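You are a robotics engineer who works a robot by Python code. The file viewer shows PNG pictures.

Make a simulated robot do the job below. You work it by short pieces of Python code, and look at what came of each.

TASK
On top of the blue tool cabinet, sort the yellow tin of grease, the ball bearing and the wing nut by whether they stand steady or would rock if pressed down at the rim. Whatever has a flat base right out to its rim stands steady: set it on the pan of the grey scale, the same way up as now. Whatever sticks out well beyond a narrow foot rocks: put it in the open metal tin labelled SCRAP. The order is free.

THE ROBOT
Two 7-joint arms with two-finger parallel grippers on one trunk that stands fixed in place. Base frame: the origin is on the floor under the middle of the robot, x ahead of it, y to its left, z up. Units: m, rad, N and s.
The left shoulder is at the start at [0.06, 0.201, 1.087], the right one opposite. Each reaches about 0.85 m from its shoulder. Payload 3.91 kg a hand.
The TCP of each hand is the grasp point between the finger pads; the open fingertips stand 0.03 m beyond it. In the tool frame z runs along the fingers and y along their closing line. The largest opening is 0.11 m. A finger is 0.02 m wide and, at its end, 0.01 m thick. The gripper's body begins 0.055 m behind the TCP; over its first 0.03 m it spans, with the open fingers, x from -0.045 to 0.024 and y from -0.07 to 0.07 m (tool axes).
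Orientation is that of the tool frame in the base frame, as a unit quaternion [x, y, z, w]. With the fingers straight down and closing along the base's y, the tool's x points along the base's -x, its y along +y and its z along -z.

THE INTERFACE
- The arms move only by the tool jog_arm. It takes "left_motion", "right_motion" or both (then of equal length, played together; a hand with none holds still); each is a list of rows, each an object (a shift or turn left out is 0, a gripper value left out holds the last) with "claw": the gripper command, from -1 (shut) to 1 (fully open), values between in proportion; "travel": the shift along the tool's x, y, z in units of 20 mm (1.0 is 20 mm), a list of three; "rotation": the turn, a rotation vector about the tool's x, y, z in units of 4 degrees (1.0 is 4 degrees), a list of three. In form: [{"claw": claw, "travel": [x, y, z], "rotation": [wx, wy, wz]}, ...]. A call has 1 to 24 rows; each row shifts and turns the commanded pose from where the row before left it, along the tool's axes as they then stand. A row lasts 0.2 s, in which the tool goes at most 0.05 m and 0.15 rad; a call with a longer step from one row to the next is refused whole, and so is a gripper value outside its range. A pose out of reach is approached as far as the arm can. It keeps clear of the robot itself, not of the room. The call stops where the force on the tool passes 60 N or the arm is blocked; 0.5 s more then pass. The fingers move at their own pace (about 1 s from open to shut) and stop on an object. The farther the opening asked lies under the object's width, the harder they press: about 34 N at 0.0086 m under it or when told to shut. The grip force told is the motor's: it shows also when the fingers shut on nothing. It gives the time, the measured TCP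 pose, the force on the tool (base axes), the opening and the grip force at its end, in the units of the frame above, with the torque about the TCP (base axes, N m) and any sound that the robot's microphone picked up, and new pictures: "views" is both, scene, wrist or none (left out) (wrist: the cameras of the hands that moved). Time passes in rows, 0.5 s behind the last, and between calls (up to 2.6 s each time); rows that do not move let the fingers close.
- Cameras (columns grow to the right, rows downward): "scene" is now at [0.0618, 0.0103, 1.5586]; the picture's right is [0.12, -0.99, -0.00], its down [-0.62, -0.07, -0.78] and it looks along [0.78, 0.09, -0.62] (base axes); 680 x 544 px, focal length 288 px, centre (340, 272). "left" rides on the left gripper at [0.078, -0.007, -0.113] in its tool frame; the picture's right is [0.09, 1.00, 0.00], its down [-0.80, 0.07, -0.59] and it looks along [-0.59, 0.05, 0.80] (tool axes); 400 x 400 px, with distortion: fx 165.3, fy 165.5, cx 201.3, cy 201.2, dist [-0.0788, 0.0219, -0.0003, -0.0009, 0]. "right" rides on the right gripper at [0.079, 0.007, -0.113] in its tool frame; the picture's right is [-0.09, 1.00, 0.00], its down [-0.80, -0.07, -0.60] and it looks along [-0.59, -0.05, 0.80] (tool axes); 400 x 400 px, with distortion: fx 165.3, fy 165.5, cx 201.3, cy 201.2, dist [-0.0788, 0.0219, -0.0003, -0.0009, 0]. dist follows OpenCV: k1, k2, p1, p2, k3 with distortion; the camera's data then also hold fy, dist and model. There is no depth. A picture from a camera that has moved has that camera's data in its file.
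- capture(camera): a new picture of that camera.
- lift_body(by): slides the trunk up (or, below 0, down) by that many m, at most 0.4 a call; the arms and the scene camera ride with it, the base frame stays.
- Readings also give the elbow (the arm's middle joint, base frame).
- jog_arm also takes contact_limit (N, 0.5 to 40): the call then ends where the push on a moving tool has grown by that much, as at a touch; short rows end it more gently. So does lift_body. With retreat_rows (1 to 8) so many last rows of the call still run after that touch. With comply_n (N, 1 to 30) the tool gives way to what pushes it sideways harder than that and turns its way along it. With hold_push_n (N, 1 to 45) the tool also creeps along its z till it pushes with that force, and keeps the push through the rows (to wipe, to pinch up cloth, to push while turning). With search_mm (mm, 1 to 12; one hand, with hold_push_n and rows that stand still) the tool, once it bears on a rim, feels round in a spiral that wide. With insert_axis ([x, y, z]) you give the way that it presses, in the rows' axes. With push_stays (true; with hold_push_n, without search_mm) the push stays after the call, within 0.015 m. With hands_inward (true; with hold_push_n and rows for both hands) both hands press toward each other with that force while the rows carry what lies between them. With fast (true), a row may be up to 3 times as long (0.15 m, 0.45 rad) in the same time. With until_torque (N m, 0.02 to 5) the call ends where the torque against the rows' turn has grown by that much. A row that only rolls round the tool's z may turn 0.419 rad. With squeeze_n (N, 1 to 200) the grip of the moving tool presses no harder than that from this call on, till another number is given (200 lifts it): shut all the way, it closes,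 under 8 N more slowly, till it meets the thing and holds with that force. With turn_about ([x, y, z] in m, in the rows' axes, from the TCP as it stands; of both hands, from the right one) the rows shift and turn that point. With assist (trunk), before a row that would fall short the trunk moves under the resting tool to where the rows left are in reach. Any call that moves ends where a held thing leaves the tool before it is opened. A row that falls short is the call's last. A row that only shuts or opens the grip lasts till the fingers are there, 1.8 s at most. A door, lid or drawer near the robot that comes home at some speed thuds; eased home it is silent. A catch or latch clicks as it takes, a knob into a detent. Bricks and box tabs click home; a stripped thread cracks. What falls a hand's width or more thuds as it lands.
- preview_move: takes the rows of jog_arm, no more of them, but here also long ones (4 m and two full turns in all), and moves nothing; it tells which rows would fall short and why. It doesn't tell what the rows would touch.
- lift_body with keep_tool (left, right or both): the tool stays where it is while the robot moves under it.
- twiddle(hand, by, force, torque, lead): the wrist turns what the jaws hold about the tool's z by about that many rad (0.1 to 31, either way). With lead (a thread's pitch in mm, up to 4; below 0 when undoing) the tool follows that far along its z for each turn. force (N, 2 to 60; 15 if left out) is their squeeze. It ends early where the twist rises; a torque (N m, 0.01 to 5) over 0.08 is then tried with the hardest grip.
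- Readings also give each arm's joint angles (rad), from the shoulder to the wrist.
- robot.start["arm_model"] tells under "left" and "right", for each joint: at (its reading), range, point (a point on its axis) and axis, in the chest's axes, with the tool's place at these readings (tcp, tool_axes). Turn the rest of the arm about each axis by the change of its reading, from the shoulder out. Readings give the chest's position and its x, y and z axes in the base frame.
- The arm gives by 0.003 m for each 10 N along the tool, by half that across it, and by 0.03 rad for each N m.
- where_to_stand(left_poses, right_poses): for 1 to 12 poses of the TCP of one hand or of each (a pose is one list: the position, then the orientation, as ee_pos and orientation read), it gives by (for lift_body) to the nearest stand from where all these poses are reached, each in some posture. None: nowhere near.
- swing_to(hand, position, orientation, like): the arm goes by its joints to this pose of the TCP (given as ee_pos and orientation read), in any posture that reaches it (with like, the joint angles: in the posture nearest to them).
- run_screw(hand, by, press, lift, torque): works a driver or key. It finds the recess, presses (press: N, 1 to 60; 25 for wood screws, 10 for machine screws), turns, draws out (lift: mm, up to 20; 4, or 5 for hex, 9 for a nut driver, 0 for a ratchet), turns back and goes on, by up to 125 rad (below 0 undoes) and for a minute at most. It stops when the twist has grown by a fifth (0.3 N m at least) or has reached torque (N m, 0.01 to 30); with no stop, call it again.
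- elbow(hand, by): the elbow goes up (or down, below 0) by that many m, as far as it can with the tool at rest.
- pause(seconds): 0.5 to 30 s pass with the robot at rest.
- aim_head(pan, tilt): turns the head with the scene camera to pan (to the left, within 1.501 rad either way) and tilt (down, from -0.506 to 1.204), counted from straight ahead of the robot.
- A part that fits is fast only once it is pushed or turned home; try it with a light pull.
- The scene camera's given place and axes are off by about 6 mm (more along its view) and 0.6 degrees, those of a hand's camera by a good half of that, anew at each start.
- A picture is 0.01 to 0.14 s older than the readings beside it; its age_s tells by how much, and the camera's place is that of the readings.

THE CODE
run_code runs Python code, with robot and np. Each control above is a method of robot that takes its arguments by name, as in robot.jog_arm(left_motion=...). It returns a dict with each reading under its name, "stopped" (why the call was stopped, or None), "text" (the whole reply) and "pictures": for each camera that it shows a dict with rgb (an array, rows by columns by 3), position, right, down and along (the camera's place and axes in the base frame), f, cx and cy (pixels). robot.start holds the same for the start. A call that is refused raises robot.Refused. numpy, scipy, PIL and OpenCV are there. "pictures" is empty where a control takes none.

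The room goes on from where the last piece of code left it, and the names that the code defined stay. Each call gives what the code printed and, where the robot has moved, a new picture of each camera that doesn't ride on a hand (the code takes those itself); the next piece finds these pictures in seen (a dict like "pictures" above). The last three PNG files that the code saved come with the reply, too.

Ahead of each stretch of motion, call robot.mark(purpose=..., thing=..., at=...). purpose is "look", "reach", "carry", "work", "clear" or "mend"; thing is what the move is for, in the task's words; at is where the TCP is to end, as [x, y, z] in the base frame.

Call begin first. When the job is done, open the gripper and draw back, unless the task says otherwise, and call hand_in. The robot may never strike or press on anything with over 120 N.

Request:
begin()

```text
The code runs in /workdir/runs/start0.
time: 0.0
left_ee_pos: [0.3631, 0.1016, 1.2755]
left_orientation: [0.001, 1.0, -0.001, 0.0]
left_force: [1.1, 0.6, 0.2]
left_ft_torque: [0.02, -0.02, -0.04]
left_opening: 0.11
left_grasp_force: 0.1
left_joint angles: [-0.836, 0.201, -0.236, 1.358, -0.246, 1.784, 0.571]
left_elbow: [0.1065, 0.2662, 1.4127]
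right_ee_pos: [0.3351, -0.1742, 1.2791]
right_orientation: [-0.001, 1.0, 0.0, -0.001]
right_force: [0.7, -0.5, 0.5]
right_ft_torque: [0.03, -0.02, -0.01]
right_opening: 0.1098
right_grasp_force: 0.0
right_joint angles: [-0.511, 0.019, 0.023, 1.47, -0.311, 1.826, 0.482]
right_elbow: [0.0675, -0.3147, 1.4044]
trunk travel left (down, up): [-0.531, 0.059]
chest position: [0.0017, -0.0007, 1.087]
chest axes: [[1.0, -0.0002, -0.0011], [0.0002, 1.0, 0.0002], [0.0011, -0.0002, 1.0]]
head pan, tilt: [0.119, 0.668]
at 0 s; pictures: scene
```

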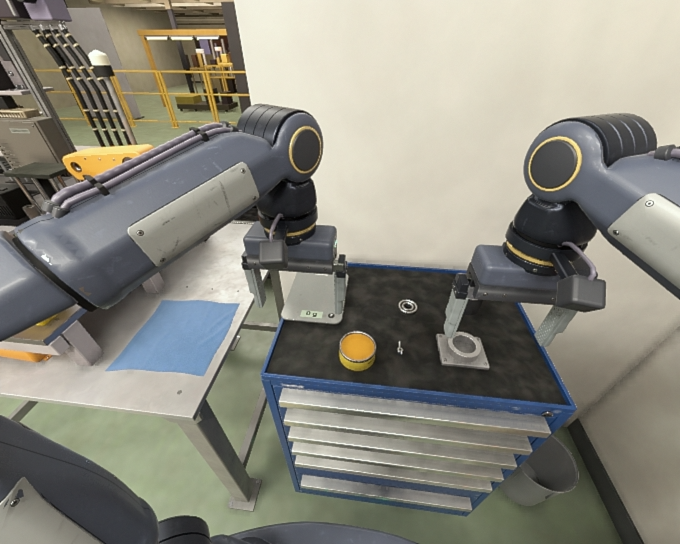

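```python
from PIL import Image
import cv2
print(robot.start.keys())
P={}
for c in ['scene','left','right']:
    r=robot.capture(camera=c)
    p=r['pictures'][c]; P[c]=p
    print(c,{k:v for k,v in p.items() if k!='rgb'})
    im=Image.fromarray(p['rgb'])
    if c=='scene': im=im.crop((240,220,600,440)).resize((1440,880),Image.LANCZOS)
    else: im=im.resize((1000,1000),Image.LANCZOS)
    im.save(c+'.png')
print(robot.start['arm_model'])
```

```text
dict_keys(['stopped', 'text', 'time', 'left_ee_pos', 'left_orientation', 'left_force', 'left_ft_torque', 'left_opening', 'left_grasp_force', 'left_joint angles', 'left_elbow', 'right_ee_pos', 'right_orientation', 'right_force', 'right_ft_torque', 'right_opening', 'right_grasp_force', 'right_joint angles', 'right_elbow', 'trunk travel left (down, up)', 'chest position', 'chest axes', 'head pan, tilt', 'pictures', 'arm_model'])
scene {'position': array([0.0618, 0.0103, 1.5586]), 'right': array([ 1.176e-01, -9.931e-01, -3.000e-04]), 'down': array([-0.6166, -0.0728, -0.7839]), 'along': array([ 0.7784,  0.0924, -0.6209]), 'f': 287.6, 'cx': 340.0, 'cy': 272.0, 'age_s': 0.047}
left {'position': array([0.2861, 0.0955, 1.3895]), 'right': array([-8.660e-02,  9.962e-01,  5.000e-04]), 'down': array([0.801 , 0.0693, 0.5946]), 'along': array([ 0.5924,  0.052 , -0.8039]), 'f': 165.3, 'cx': 201.3, 'cy': 201.2, 'fy': 165.5, 'dist': array([-0.0788,  0.0219, -0.0003, -0.0009,  0.    ]), 'model': 'radial', 'age_s': 0.037}
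right {'position': array([ 0.256 , -0.1671,  1.3912]), 'right': array([ 8.730e-02,  9.962e-01, -9.000e-04]), 'down': array([ 0.8012, -0.0697,  0.5944]), 'along': array([ 0.5921, -0.0526, -0.8042]), 'f': 165.3, 'cx': 201.3, 'cy': 201.2, 'fy': 165.5, 'dist': array([-0.0788,  0.0219, -0.0003, -0.0009,  0.    ]), 'model': 'radial', 'age_s': 0.038}
{'left': {'at': [-0.83584, 0.20071, -0.2351, 1.35752, -0.24662, 1.7839, 0.57072], 'range': [[-2.25147, 2.25147], [-1.46608, 2.05949], [-2.56563, 2.56563], [0.03491, 2.6529], [-2.86234, 2.86234], [-2.00713, 2.00713], [-3.00197, 3.00197]], 'point': [[0.059, 0.1464, -0.1509], [0.0588, 0.2016, 0.0002], [0.0722, 0.2216, 0.0987], [0.1036, 0.2683, 0.3286], [0.1856, 0.2155, 0.3499], [0.3599, 0.1033, 0.3951], [0.36, 0.1033, 0.3251]], 'axis': [[-0.001, 0.3431, 0.9393], [0.7422, 0.6298, -0.2292], [-0.1326, -0.1973, -0.9714], [0.5687, 0.7875, -0.2376], [-0.8214, 0.5289, -0.2133], [0.5412, 0.8409, 0.0009], [-0.002, 0.0002, 1.0]], 'slides': [False, False, False, False, False, False, False], 'tcp': [0.3603, 0.1032, 0.1901], 'tool_axes': [[-1.0, 0.0011, -0.002], [0.0011, 1.0, -0.0002], [0.002, -0.0002, -1.0]]}, 'right': {'at': [-0.51173, 0.01937, 0.02321, 1.46887, -0.31032, 1.82509, 0.48223], 'range': [[-2.25147, 2.25147], [-1.46608, 2.05949], [-2.56563, 2.56563], [0.03491, 2.6529], [-2.86234, 2.86234], [-2.00713, 2.00713], [-3.00197, 3.00197]], 'point': [[0.059, -0.146, -0.1509], [0.0588, -0.2012, 0.0003], [0.0604, -0.235, 0.0959], [0.0642, -0.314, 0.3189], [0.1497, -0.2692, 0.3441], [0.3316, -0.1739, 0.3977], [0.3317, -0.1739, 0.3277]], 'axis': [[0.001, 0.3427, -0.9395], [-0.49, 0.8191, 0.2983], [0.0159, -0.3337, 0.9426], [-0.5102, 0.808, 0.2947], [0.8571, 0.449, 0.2525], [-0.4639, 0.8859, -0.0008], [0.0012, -0.0003, -1.0]], 'slides': [False, False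, False, False, False, False, False], 'tcp': [0.3318, -0.1739, 0.1927], 'tool_axes': [[-1.0, -0.0002, -0.0012], [-0.0002, 1.0, -0.0003], [0.0012, -0.0003, -1.0]]}}
at 0 s; pictures: scene.png, left.png, right.png
```

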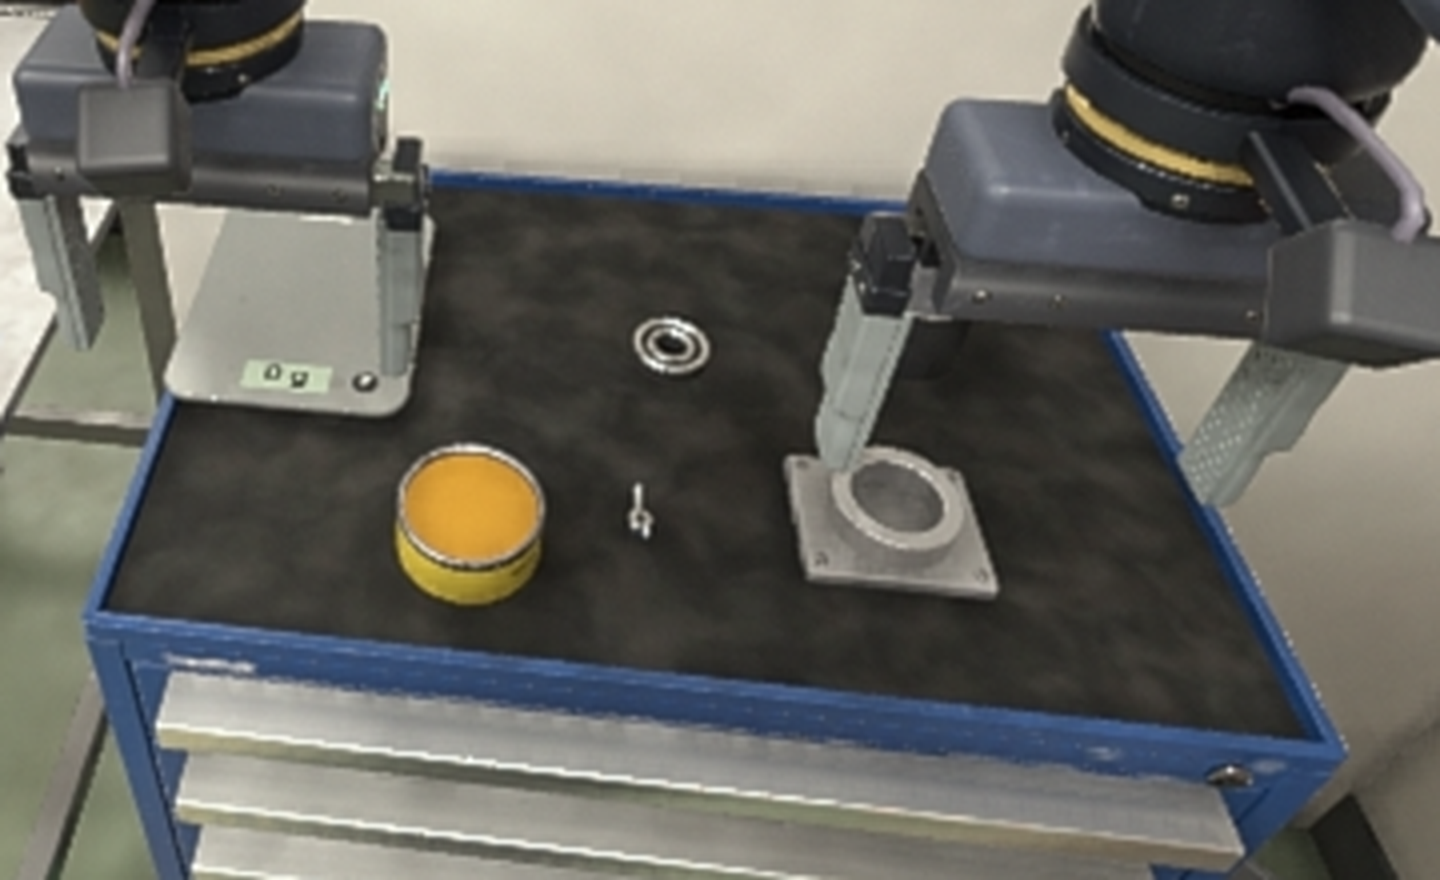

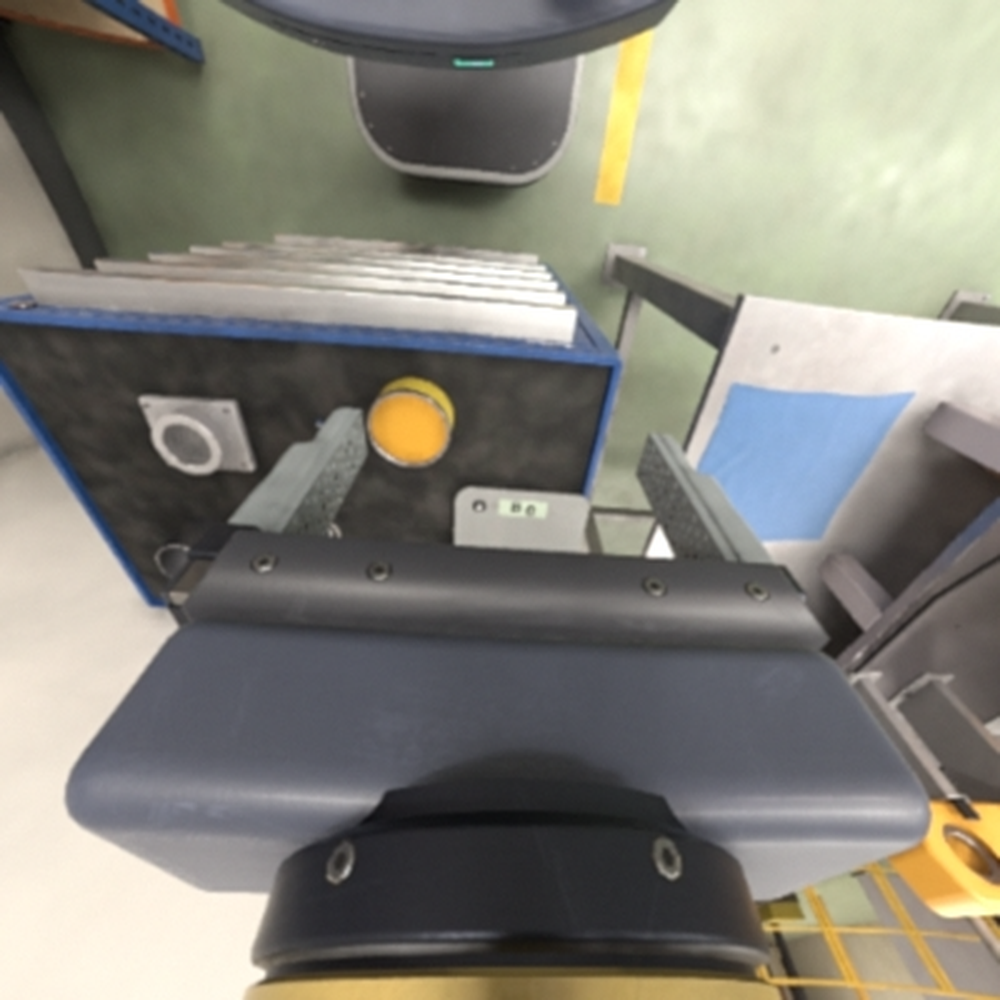

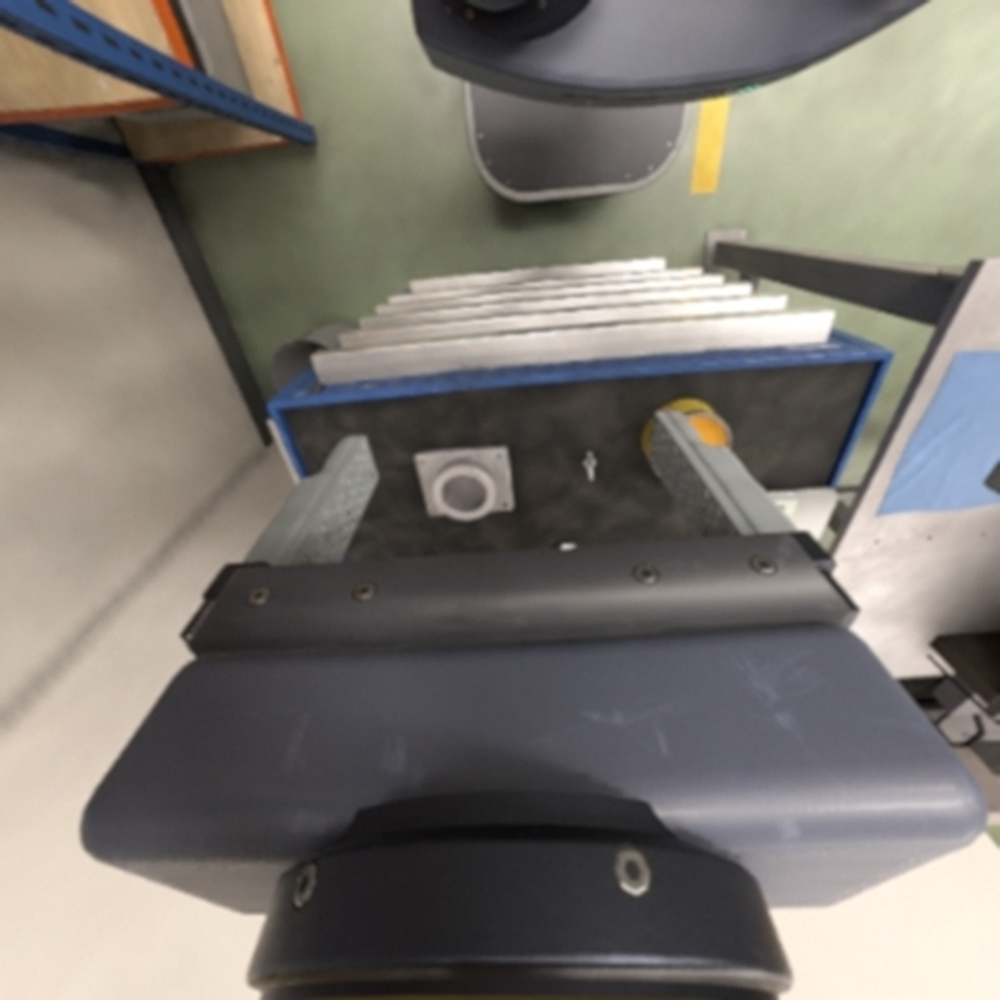

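```python
from scipy.spatial.transform import Rotation as Rot
def ray(p,u,v):
    if 'dist' in p:
        K=np.array([[p['f'],0,p['cx']],[0,p['fy'],p['cy']],[0,0,1]])
        x,y=cv2.undistortPointsIter(np.array([[[u,v]]],float),K,np.array(p['dist']),None,None,(3,100,1e-9))[0,0]
    else:
        x=(u-p['cx'])/p['f']; y=(v-p['cy'])/p['f']
    d=x*np.array(p['right'])+y*np.array(p['down'])+np.array(p['along'])
    return np.array(p['position']),d/np.linalg.norm(d)
def proj(p,X):
    X=np.atleast_2d(X)-np.array(p['position'])
    c=np.stack([X@p['right'],X@p['down'],X@p['along']],1)
    K=np.array([[p['f'],0,p['cx']],[0,p.get('fy',p['f']),p['cy']],[0,0,1]])
    uv,_=cv2.projectPoints(c,np.zeros(3),np.zeros(3),K,np.array(p.get('dist',np.zeros(5)),float))
    return uv[:,0]
def tri(obs):
    A=np.zeros((3,3));b=np.zeros(3);rs=[ray(*o) for o in obs]
    for o,d in rs:
        M=np.eye(3)-np.outer(d,d);A+=M;b+=M@o
    X=np.linalg.solve(A,b)
    return X.round(4),[round(float(np.linalg.norm(np.cross(X-o,d))),4) for o,d in rs]
def onz(p,u,v,z):
    o,d=ray(p,u,v); return (o+d*(z-o[2])/d[2]).round(4)
def crop(p,box,s,name,pts=None):
    im=Image.fromarray(p['rgb']).crop(box); im=im.resize((im.width*s,im.height*s),Image.BICUBIC)
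    a=np.array(im)
    if pts is not None:
        for u,v in proj(p,pts):
            cv2.circle(a,(int((u+.5-box[0])*s),int((v+.5-box[1])*s)),2,(255,0,0),-1)
    Image.fromarray(a).save(name)
S=lambda u,v:(P['scene'],240+u/4-.5,220+v/4-.5)
L=lambda u,v:(P['left'],u/2.5-.5,v/2.5-.5)
R=lambda u,v:(P['right'],u/2.5-.5,v/2.5-.5)
print('tin top',tri([S(471,506),L(409,428)]))
print('nut',tri([S(640,517),R(590,464)]))
print('flange top',tri([S(897,497),L(185,443),R(462,492)]))
print('corner FL',tri([S(88,617),L(619,357),R(892,353)]))
print('corner FR',tri([S(1341,753),R(268,405)]))
print('scale button',tri([S(364,381),L(479,506)]))
print('scale disp',tri([S(287,377),L(523,509)]))
crop(P['scene'],(330,285,430,385),10,'a.png')
crop(P['left'],(40,140,200,260),7,'b.png')
crop(P['right'],(200,150,300,230),10,'c.png')
```

```text
tin top (array([0.472 , 0.0188, 1.0215]), [0.001, 0.001])
nut (array([ 0.5241, -0.0858,  0.9569]), [0.0002, 0.0002])
flange top (array([ 0.5237, -0.2368,  0.9977]), [0.0049, 0.0021, 0.0035])
corner FL (array([0.4018, 0.2239, 0.9764]), [0.0051, 0.0043, 0.0019])
corner FR (array([ 0.4102, -0.4424,  0.966 ]), [0.0024, 0.0024])
scale button (array([0.5591, 0.0924, 1.0234]), [0.0017, 0.0017])
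scale disp (array([0.5665, 0.1432, 1.0132]), [0.0023, 0.0023])
at 0 s; pictures: a.png, b.png, c.png
```

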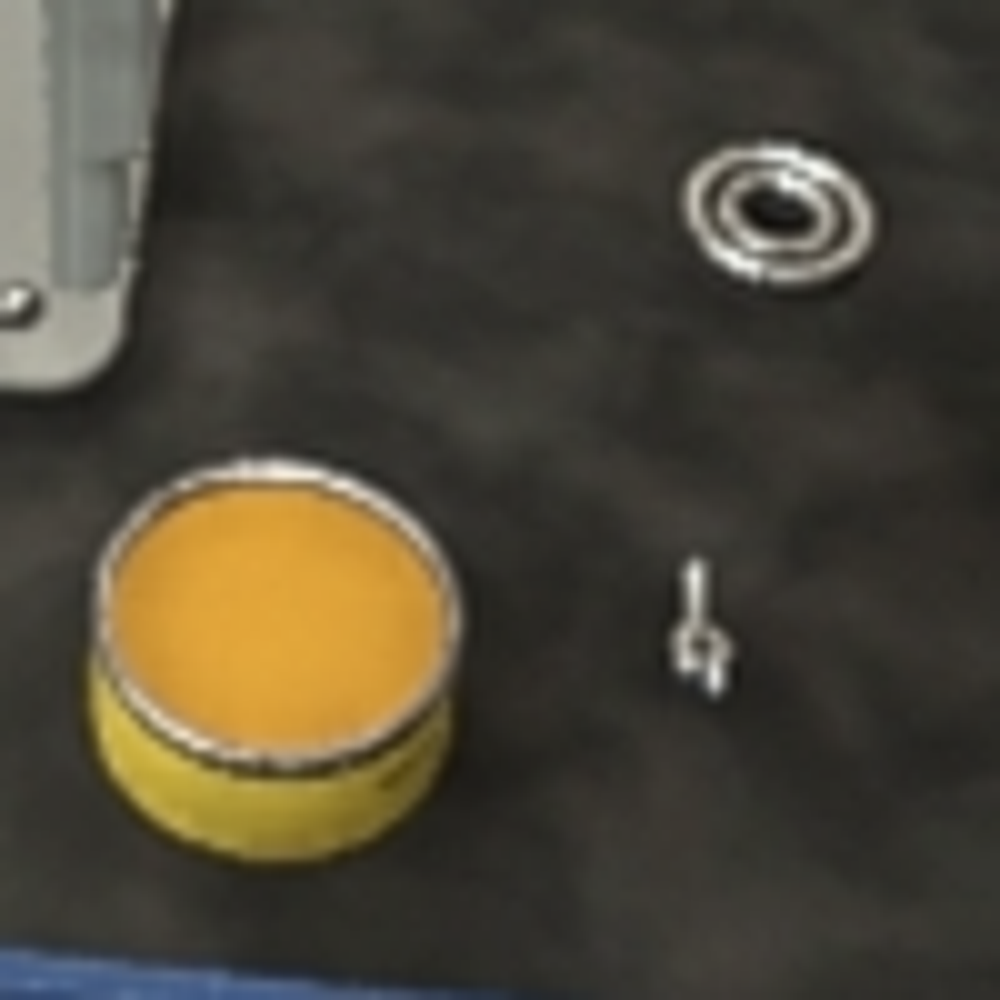

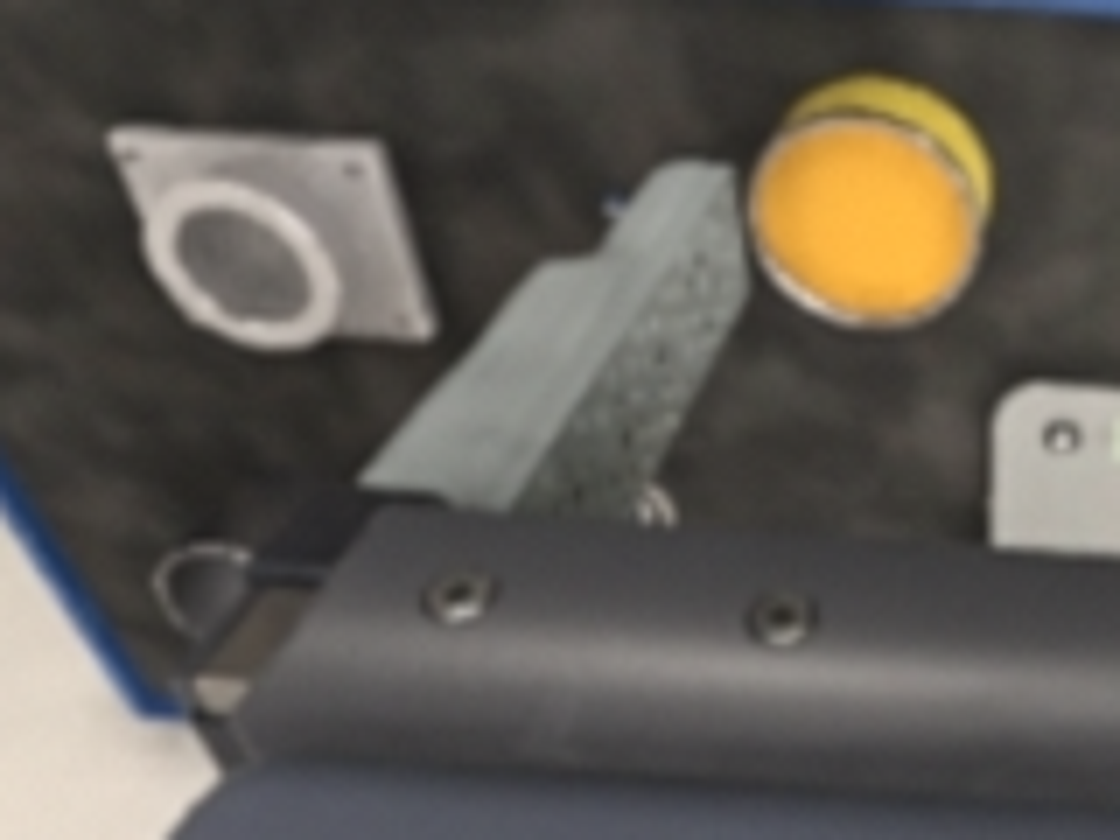

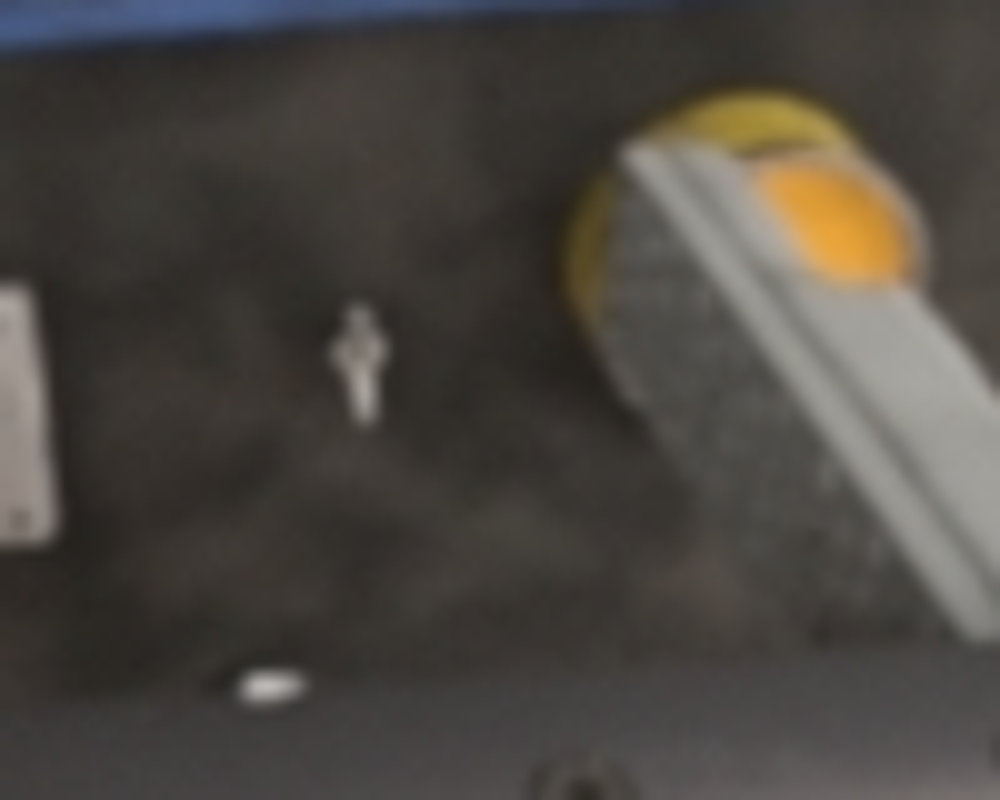

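```python
ps=P['scene']
A=lambda u,v:(ps,330+u/10-.5,285+v/10-.5)
for z in (1.0,1.01,1.02):
    print(z,'tin',[onz(*A(*q),z) for q in [(95,615),(462,620),(275,460),(280,775)]])
for z in (0.96,0.97,0.98):
    print(z,'tin bottom',onz(*A(280,863),z))
    print(z,'bearing',[onz(*A(*q),z) for q in [(684,205),(875,220),(770,143),(790,285),(779,211)]])
    print(z,'nut',[onz(*A(*q),z) for q in [(695,560),(716,692),(702,650),(673,650),(732,650)]])
    print(z,'scrap',[onz(*S(*q),z) for q in [(920,380),(965,350)]])
for z in (0.99,1.01):
    print(z,'scale',[onz(*S(*q),z) for q in [(163,398),(405,418),(437,215),(232,210)]])
B=lambda u,v:(P['left'],40+u/7-.5,140+v/7-.5)
for z in (1.0,1.03,1.06): print(z,[onz(*B(*q),z) for q in [(155,585),(210,547),(250,553),(195,638)]])
print('back edge',[onz(*S(*q),0.97) for q in [(440,175),(890,203)]])
```

```text
1.0 tin [array([0.4824, 0.0627, 1.    ]), array([ 0.4911, -0.0234,  1.    ]), array([0.5342, 0.0238, 1.    ]), array([0.4439, 0.0162, 1.    ])]
1.01 tin [array([0.4748, 0.0617, 1.01  ]), array([ 0.4834, -0.0228,  1.01  ]), array([0.5257, 0.0236, 1.01  ]), array([0.4371, 0.0161, 1.01  ])]
1.02 tin [array([0.4673, 0.0608, 1.02  ]), array([ 0.4757, -0.0222,  1.02  ]), array([0.5173, 0.0233, 1.02  ]), array([0.4303, 0.016 , 1.02  ])]
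0.96 tin bottom [0.4476 0.015  0.96  ]
0.96 bearing [array([ 0.6776, -0.0873,  0.96  ]), array([ 0.6779, -0.1423,  0.96  ]), array([ 0.7071, -0.1139,  0.96  ]), array([ 0.6488, -0.1159,  0.96  ]), array([ 0.6784, -0.1147,  0.96  ])]
0.96 nut [array([ 0.5477, -0.0851,  0.96  ]), array([ 0.5075, -0.0885,  0.96  ]), array([ 0.5197, -0.0856,  0.96  ]), array([ 0.5189, -0.0784,  0.96  ]), array([ 0.5206, -0.0931,  0.96  ])]
0.96 scrap [array([ 0.6631, -0.2866,  0.96  ]), array([ 0.6976, -0.326 ,  0.96  ])]
0.97 tin bottom [0.4411 0.0149 0.97  ]
0.97 bearing [array([ 0.6673, -0.0856,  0.97  ]), array([ 0.6676, -0.1397,  0.97  ]), array([ 0.6963, -0.1118,  0.97  ]), array([ 0.639 , -0.1138,  0.97  ]), array([ 0.6681, -0.1126,  0.97  ])]
0.97 nut [array([ 0.5396, -0.0835,  0.97  ]), array([ 0.5001, -0.0869,  0.97  ]), array([ 0.5121, -0.084 ,  0.97  ]), array([ 0.5113, -0.0769,  0.97  ]), array([ 0.513 , -0.0914,  0.97  ])]
0.97 scrap [array([ 0.6531, -0.2817,  0.97  ]), array([ 0.6869, -0.3204,  0.97  ])]
0.98 tin bottom [0.4347 0.0148 0.98  ]
0.98 bearing [array([ 0.657, -0.084,  0.98 ]), array([ 0.6573, -0.1372,  0.98  ]), array([ 0.6855, -0.1098,  0.98  ]), array([ 0.6292, -0.1117,  0.98  ]), array([ 0.6578, -0.1106,  0.98  ])]
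0.98 nut [array([ 0.5315, -0.0819,  0.98  ]), array([ 0.4927, -0.0852,  0.98  ]), array([ 0.5044, -0.0824,  0.98  ]), array([ 0.5036, -0.0755,  0.98  ]), array([ 0.5053, -0.0896,  0.98  ])]
0.98 scrap [array([ 0.643 , -0.2767,  0.98  ]), array([ 0.6763, -0.3147,  0.98  ])]
0.99 scale [array([0.5577, 0.2281, 0.99  ]), array([0.5593, 0.0674, 0.99  ]), array([0.7716, 0.0666, 0.99  ]), array([0.7588, 0.2293, 0.99  ])]
1.01 scale [array([0.5403, 0.2204, 1.01  ]), array([0.5418, 0.0654, 1.01  ]), array([0.7466, 0.0647, 1.01  ]), array([0.7343, 0.2216, 1.01  ])]
1.0 [array([ 0.7074, -0.3479,  1.    ]), array([ 0.6784, -0.3086,  1.    ]), array([ 0.6804, -0.2899,  1.    ]), array([ 0.7441, -0.3427,  1.    ])]
1.03 [array([ 0.6749, -0.3137,  1.03  ]), array([ 0.6482, -0.2775,  1.03  ]), array([ 0.6501, -0.2602,  1.03  ]), array([ 0.7089, -0.309 ,  1.03  ])]
1.06 [array([ 0.6425, -0.2796,  1.06  ]), array([ 0.618 , -0.2464,  1.06  ]), array([ 0.6197, -0.2305,  1.06  ]), array([ 0.6736, -0.2752,  1.06  ])]
back edge [array([0.8515, 0.0712, 0.97  ]), array([ 0.8565, -0.3034,  0.97  ])]
at 0 s; pictures: none, as the robot has not moved
```

```python
from scipy.spatial.transform import Slerp
from math import comb
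last=robot.start
DOWN=Rot.from_quat([0,1,0,0])
def yawR(deg,pitch=0): return Rot.from_euler('z',deg,degrees=True)*Rot.from_euler('y',pitch,degrees=True)*DOWN
claw={'left':1.0,'right':1.0}
def cl(w): return float(np.clip(w/0.055-1,-1,1))
def rows_for(hand,pts,R1=None,c1=None,step=0.035,n=None,cwin=(0,1)):
    p0=np.array(last[hand+'_ee_pos']);R0=Rot.from_quat(last[hand+'_orientation'])
    C=np.array([p0]+[np.array(q,float) for q in pts]);k=len(C)-1
    t=np.linspace(0,1,400)
    cur=sum(comb(k,i)*((1-t)**(k-i)*t**i)[:,None]*C[i] for i in range(k+1))
    s=np.r_[0,np.cumsum(np.linalg.norm(np.diff(cur,axis=0),axis=1))]
    if R1 is None:R1=R0
    ang=(R0.inv()*R1).magnitude()
    if n is None:n=int(min(24,max(2,np.ceil(s[-1]*1.35/step),np.ceil(ang*1.35/0.12))))
    u=np.linspace(0,1,n+1);e=0.4*u+0.6*(1-np.cos(np.pi*u))/2
    ps_=np.stack([np.interp(e*s[-1],s,cur[:,j]) for j in range(3)],1)
    Rs=Slerp([0,1],Rot.concatenate([R0,R1]))(np.clip(e,0,1))
    rows=[]
    for i in range(n):
        r={'travel':(Rs[i].inv().apply(ps_[i+1]-ps_[i])/0.02).tolist(),'rotation':((Rs[i].inv()*Rs[i+1]).as_rotvec()/np.radians(4)).tolist()}
        if c1 is not None and u[i+1]>=cwin[0]: r['claw']=c1
        rows.append(r)
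    return rows
def show(r,hand):
    print('stopped',r['stopped'],'t',r['time'],{k:r[hand+'_'+k] for k in ['ee_pos','orientation','force','opening','grasp_force','elbow']})
    for l in r['text'].split('\n'):
        if 'sound' in l or 'short' in l or 'mean' in l: print('  >',l)
def jog(hand,rows,**kw):
    global last
    last=robot.jog_arm(**{hand+'_motion':rows},**kw);show(last,hand);return last
def go(hand,pts,R1=None,c1=None,step=0.035,n=None,cwin=(0,1),**kw):
    return jog(hand,rows_for(hand,pts,R1,c1,step,n,cwin),**kw)
def cap(c):
    return robot.capture(camera=c)['pictures'][c]
rows=rows_for('left',[[0.478,0.019,1.23],[0.478,0.019,1.10]],DOWN)
print(robot.preview_move(left_motion=rows)['text'])
robot.mark(purpose='reach',thing='yellow tin of grease',at=[0.478,0.019,1.005])
jog('left',rows)
L1=cap('left');S1=cap('scene');R1_=cap('right')
crop(L1,(0,60,400,260),4,'a.png');crop(S1,(240,220,600,440),4,'b.png');crop(R1_,(100,100,400,260),5,'c.png')
```

```text
every row is in reach
stopped None t 3.0 {'ee_pos': [0.4768, 0.0205, 1.1006], 'orientation': [0.001, 1.0, -0.001, -0.001], 'force': [-0.1, 0.1, -0.3], 'opening': 0.11, 'grasp_force': 0.1, 'elbow': [0.2147, 0.1743, 1.3867]}
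at 3 s; pictures: scene, a.png, b.png, c.png
```

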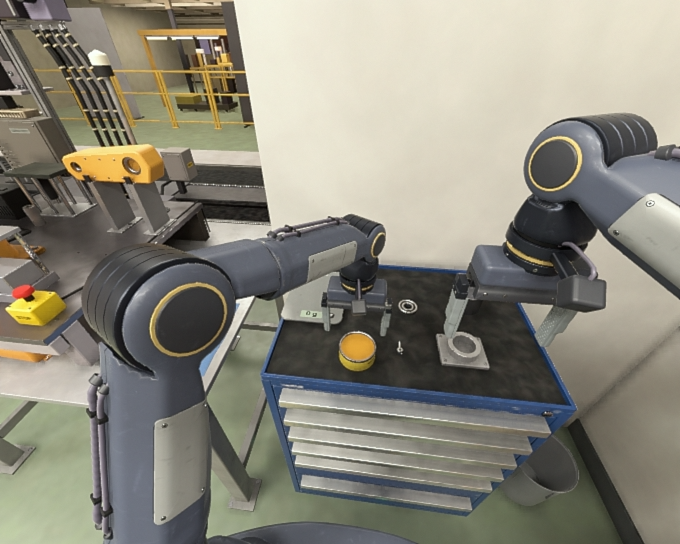

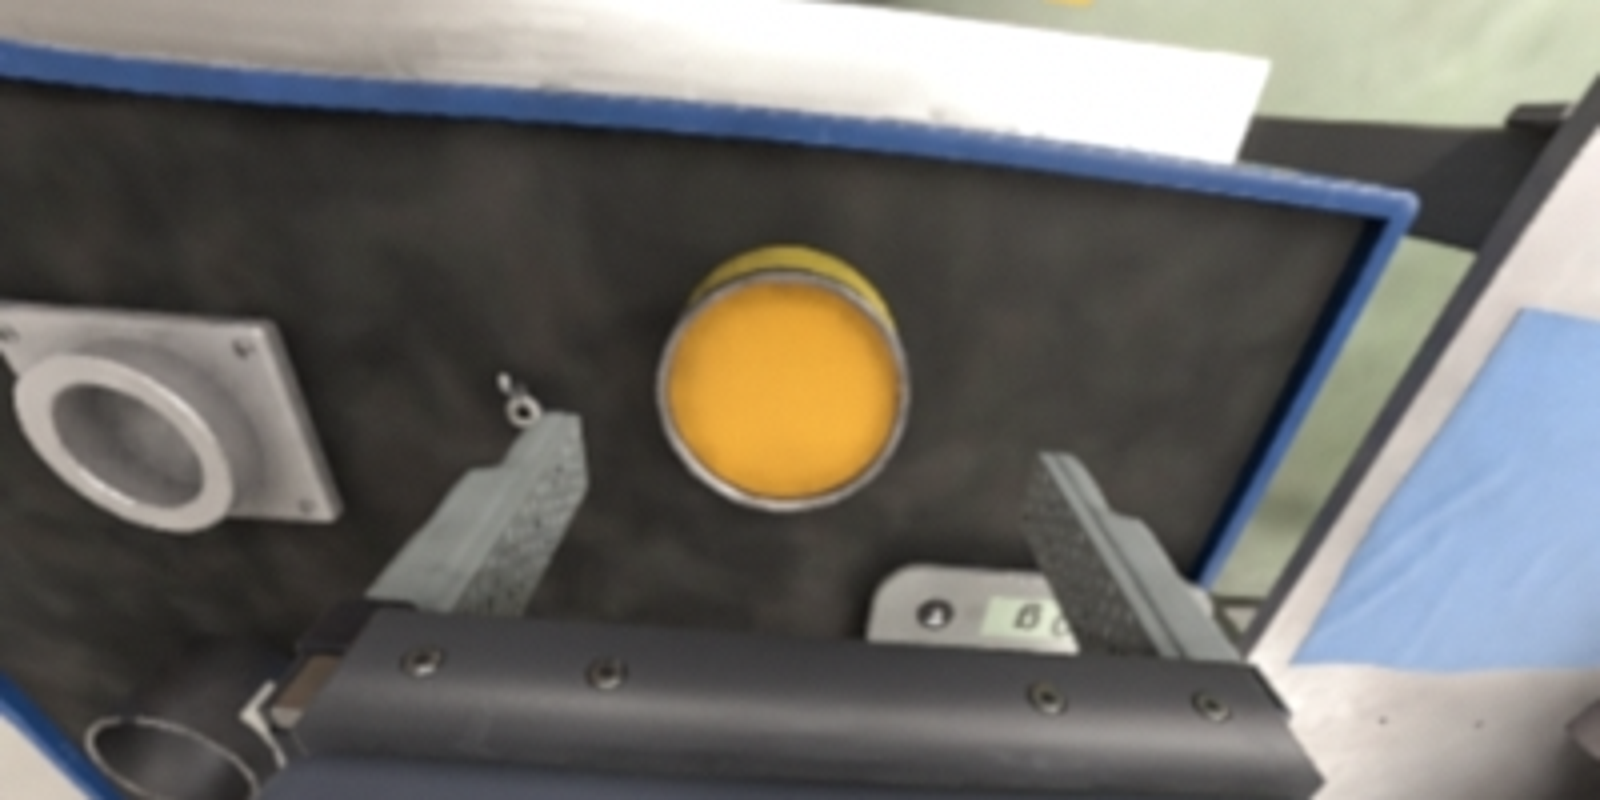

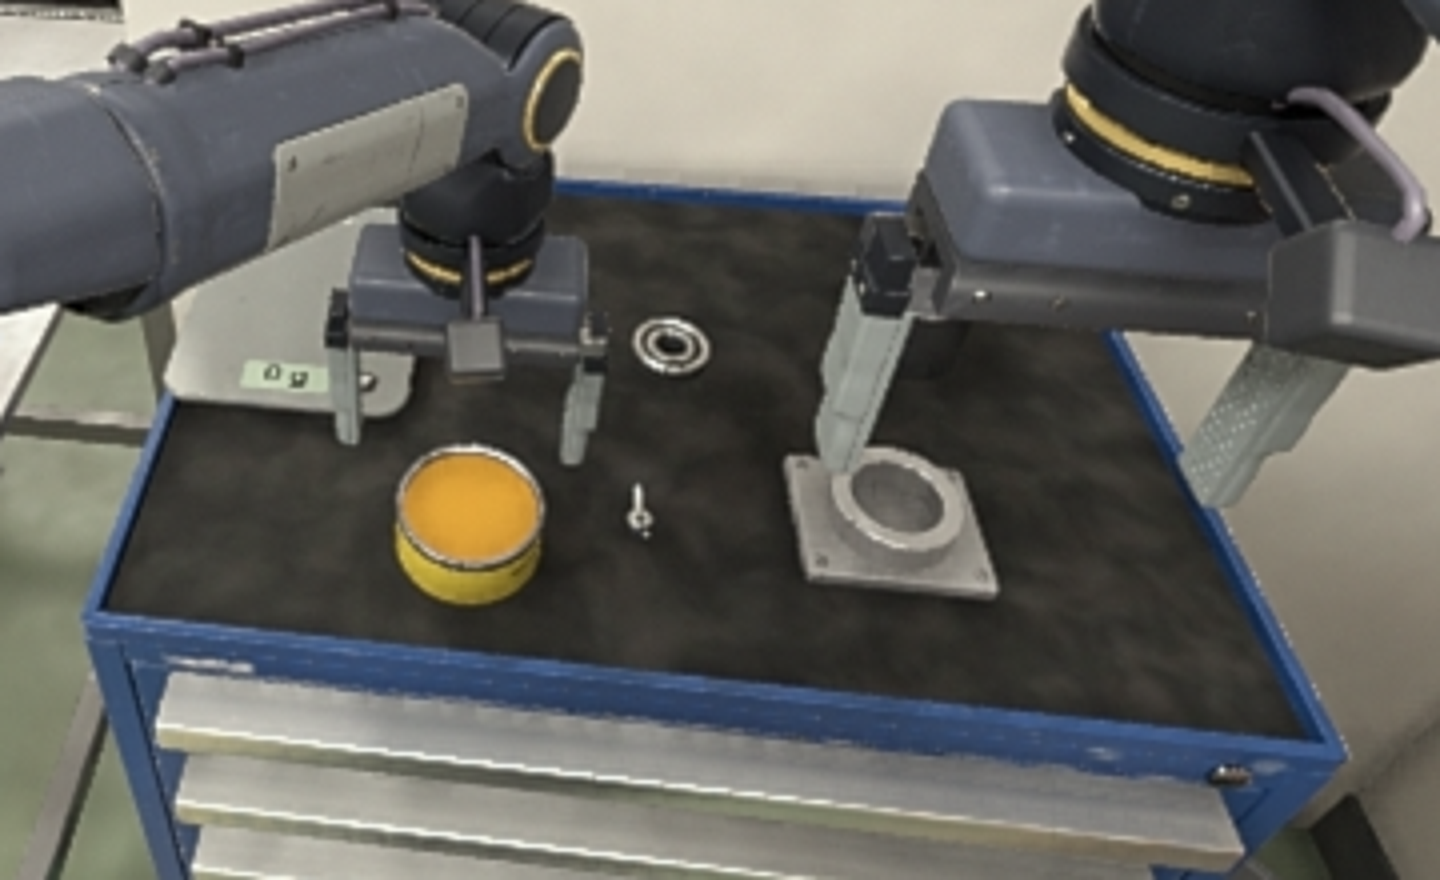

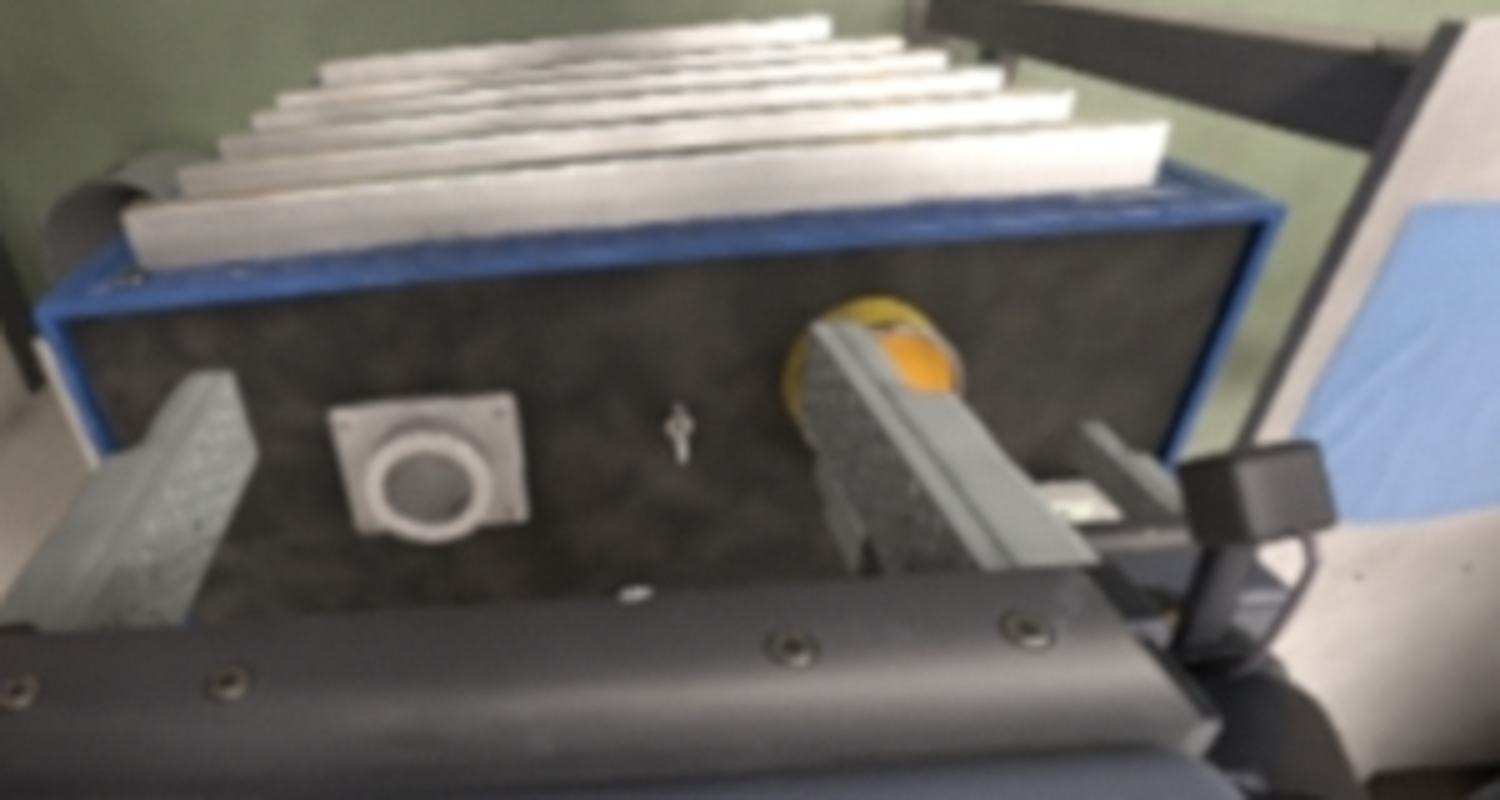

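```python
from scipy.optimize import least_squares
for c in P: P[c]['name']=c
L1['name']='left';S1['name']='scene';R1_['name']='right'
def V(p,x0,y0,s): return lambda u,v:(p,x0+u/s-.5,y0+v/s-.5)
l1=V(L1,0,60,4); r1=V(R1_,100,100,5); s1=V(S1,240,220,4)
feat={'button':[S(364,381),B(1061,437),l1(935,614)],
'nut':[S(640,518),r1(679,425),l1(523,410)],
'hNL':[S(821,560),l1(245,348),B(352,170),r1(499,412)],
'hFL':[S(803,466),l1(306,506),B(400,321),r1(511,504)],
'hNR':[S(982,575),l1(8,335),B(130,154),r1(347,426)],
'cFL':[S(86,615),L(621,358),r1(1284,207),l1(1418,203)],
'cFR':[S(1343,753),r1(38,312)],
'dispNR':[S(328,394),L(500,500),l1(990,596)],
}
circ={'tin':[A(95,615),A(462,620),A(275,460),A(280,775),A(150,505),A(410,510),A(145,725),A(410,730),l1(657,390),l1(910,395),l1(783,271),l1(783,512),l1(697,303),l1(870,305),l1(693,476),l1(873,479),B(749,212),B(983,225),B(860,115),B(870,327)],
'fl':[l1(52,405),l1(203,478),l1(105,386),l1(165,505),B(173,245),B(310,280),B(222,203),B(265,318),S(851,493),S(945,503),S(895,463),S(903,532),r1(392,485),r1(474,490),r1(430,450),r1(436,523)]}
names=['scene','left','right']
cal={n:np.zeros(6) for n in names}
def corr(p,c=None):
    e=(c or cal)[p['name']];M=np.stack([p['right'],p['down'],p['along']],1)
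    M2=M@Rot.from_rotvec(e[3:]).as_matrix();q=dict(p)
    q['position']=p['position']+M@e[:3];q['right'],q['down'],q['along']=M2.T
    return q
def hit(p,u,v,z):
    o,d=ray(p,u,v);return o+d*(z-o[2])/d[2]
c0={'tin':[0.478,0.019,1.015,0.042],'fl':[0.52,-0.237,1.0,0.028]}
known=[]
def BA():
    global cal
    fk=list(feat);ck=list(circ)
    x0=np.r_[np.zeros(18),np.concatenate([tri(feat[k])[0] for k in fk]),np.concatenate([c0[k] for k in ck])]
    def res(x):
        c={n:x[6*i:6*i+6] for i,n in enumerate(names)};out=[]
        for n in names:
            s=1 if n=='scene' else .55
            out+=list(c[n][:3]/(np.array([.003,.003,.005])*s))+list(c[n][3:]/(np.radians(.4)*s))
        for i,k in enumerate(fk):
            for p,u,v in feat[k]: out+=list((proj(corr(p,c),x[18+3*i:21+3*i])[0]-[u,v])/.5)
        for X,(p,u,v) in known: out+=list((proj(corr(p,c),X)[0]-[u,v])/.7)
        b=18+3*len(fk)
        for i,k in enumerate(ck):
            cx,cy,cz,r=x[b+4*i:b+4*i+4]
            for p,u,v in circ[k]:
                q=corr(p,c);h=hit(q,u,v,cz)
                out.append((np.hypot(h[0]-cx,h[1]-cy)-r)/(np.linalg.norm(h-q['position'])/q['f']*.6))
        return np.array(out)
    s=least_squares(res,x0,x_scale=0.01,loss='soft_l1');x=s.x
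    sd=np.sqrt(np.diag(np.linalg.pinv(s.jac.T@s.jac)))
    cal={n:x[6*i:6*i+6] for i,n in enumerate(names)}
    print('rms',np.sqrt(np.mean(s.fun**2)),{n:cal[n].round(4) for n in names})
    for i,k in enumerate(fk):print(k,x[18+3*i:21+3*i].round(4),sd[18+3*i:21+3*i].round(4))
    b=18+3*len(fk)
    for i,k in enumerate(ck):print(k,x[b+4*i:b+4*i+4].round(4),sd[b+4*i:b+4*i+4].round(4))
BA()
for z in (0.955,0.96,0.965,0.97): print(z,onz(corr(ps),*A(280,863)[1:],z),onz(corr(L1),*l1(790,246)[1:],z))
crop(P['scene'],(270,260,360,335),12,'a.png');crop(S1,(270,260,360,335),12,'b.png')
```

```text
rms 0.5179877981097941 {'scene': array([ 0.0029,  0.0009,  0.0001, -0.0041,  0.0034, -0.0032]), 'left': array([0.0012, 0.0013, 0.0007, 0.0013, 0.0007, 0.0002]), 'right': array([-0.0005, -0.0008, -0.0009,  0.002 , -0.0035,  0.0011])}
button [0.5976 0.093  0.9742] [0.0052 0.0026 0.0061]
nut [ 0.5113 -0.0903  0.9684] [0.0028 0.0021 0.0042]
hNL [ 0.4924 -0.1954  0.9704] [0.0026 0.0025 0.0037]
hFL [ 0.5622 -0.1951  0.9711] [0.0032 0.0027 0.004 ]
hNR [ 0.4937 -0.2872  0.9699] [0.0025 0.003  0.0035]
cFL [0.4043 0.2259 0.9704] [0.0022 0.0026 0.0031]
cFR [ 0.4062 -0.4441  0.9697] [0.0055 0.0082 0.0111]
dispNR [0.5868 0.1178 0.9709] [0.0043 0.0026 0.0051]
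tin [0.4903 0.0135 0.9933 0.0447] [0.0026 0.002  0.0037 0.0006]
fl [ 0.5269 -0.2393  0.9927  0.0261] [0.0028 0.0029 0.0037 0.0005]
0.955 [0.4472 0.0088 0.955 ] [0.4446 0.0116 0.955 ]
0.96 [0.444  0.0087 0.96  ] [0.4437 0.0116 0.96  ]
0.965 [0.4408 0.0087 0.965 ] [0.4428 0.0117 0.965 ]
0.97 [0.4376 0.0087 0.97  ] [0.4419 0.0117 0.97  ]
at 3 s; pictures: a.png, b.png
```

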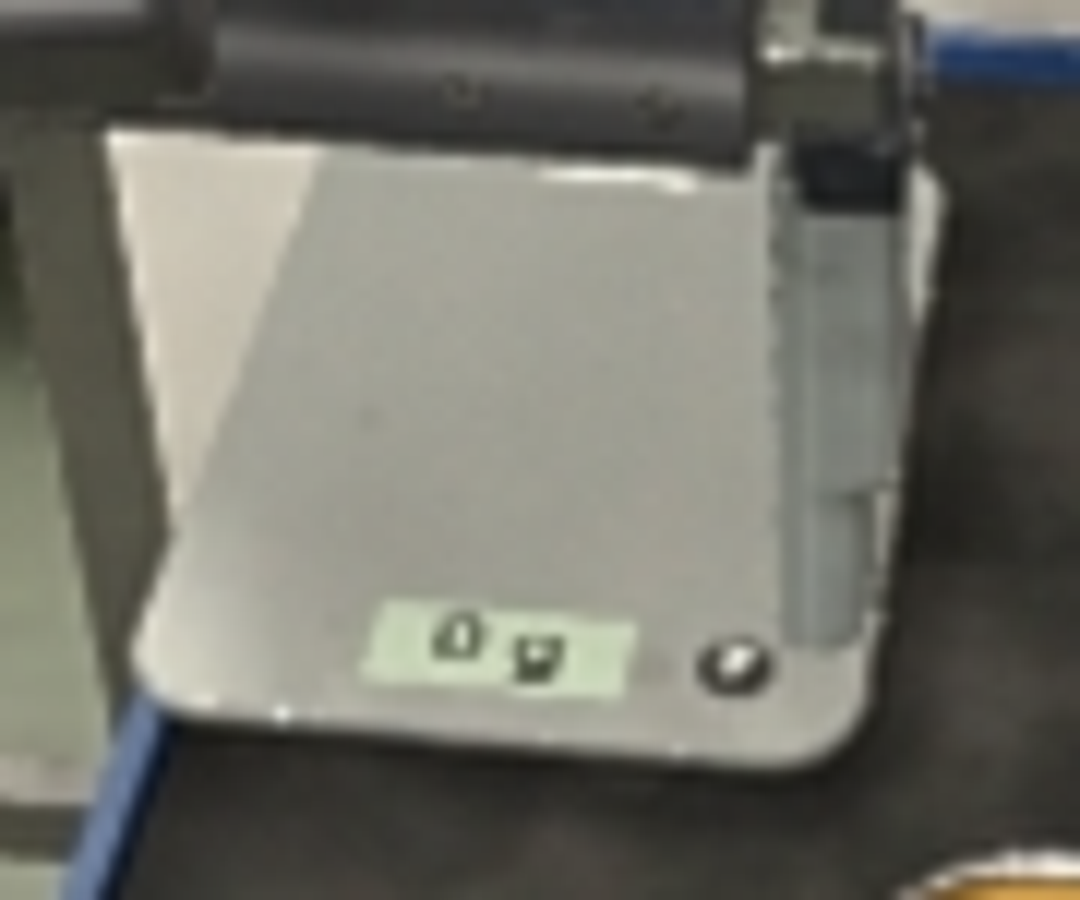

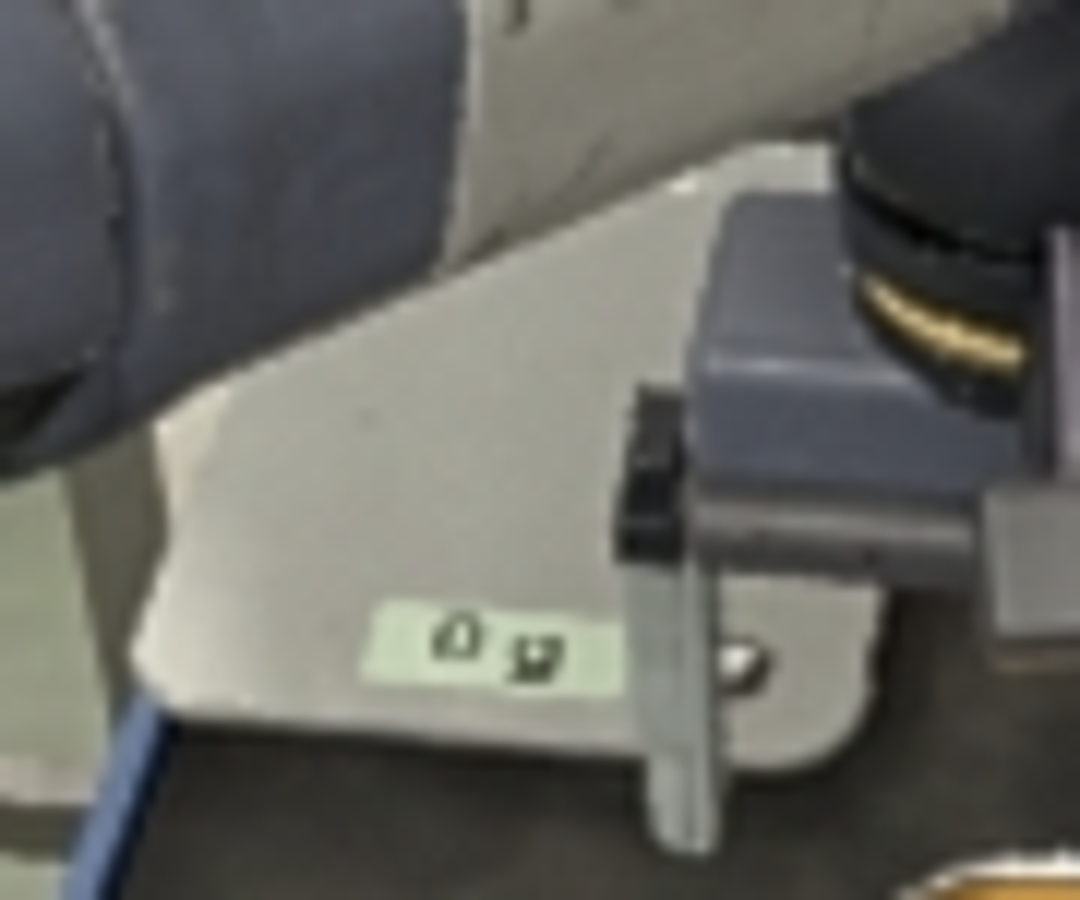

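```python
sc=V(corr(ps),270,260,12)
for nm,q in dict(nearL=(280,718),nearR=(700,768),left1=(150,600),left2=(322,160),right1=(875,660),right2=(945,220),panfar1=(550,176),panfar2=(690,184),far=(790,143),dispFL=(385,600),dispFR=(638,622)).items():
    print(nm,onz(*sc(*q),0.975))
ims=[cap('scene')['rgb'].astype(float) for i in range(6)]
def enh(a,box,s,name,lo,hi):
    a=a[box[1]:box[3],box[0]:box[2]].mean(2);a=np.clip((a-lo)/(hi-lo),0,1)*255
    Image.fromarray(a.astype(np.uint8)).resize((a.shape[1]*s,a.shape[0]*s),Image.BICUBIC).save(name)
enh(np.mean(ims,0),(270,260,360,335),12,'a.png',135,185)
enh(ps['rgb'].astype(float),(270,260,360,335),12,'b.png',135,185)
```

```text
nearL [0.5685 0.1923 0.975 ]
nearR [0.5654 0.0966 0.975 ]
left1 [0.6005 0.2311 0.975 ]
left2 [0.7651 0.2298 0.975 ]
right1 [0.6021 0.0618 0.975 ]
right2 [0.7604 0.0608 0.975 ]
panfar1 [0.7658 0.1676 0.975 ]
panfar2 [0.7671 0.1299 0.975 ]
far [0.7878 0.1056 0.975 ]
dispFL [0.6071 0.177  0.975 ]
dispFR [0.6073 0.1175 0.975 ]
at 3 s; pictures: a.png, b.png
```

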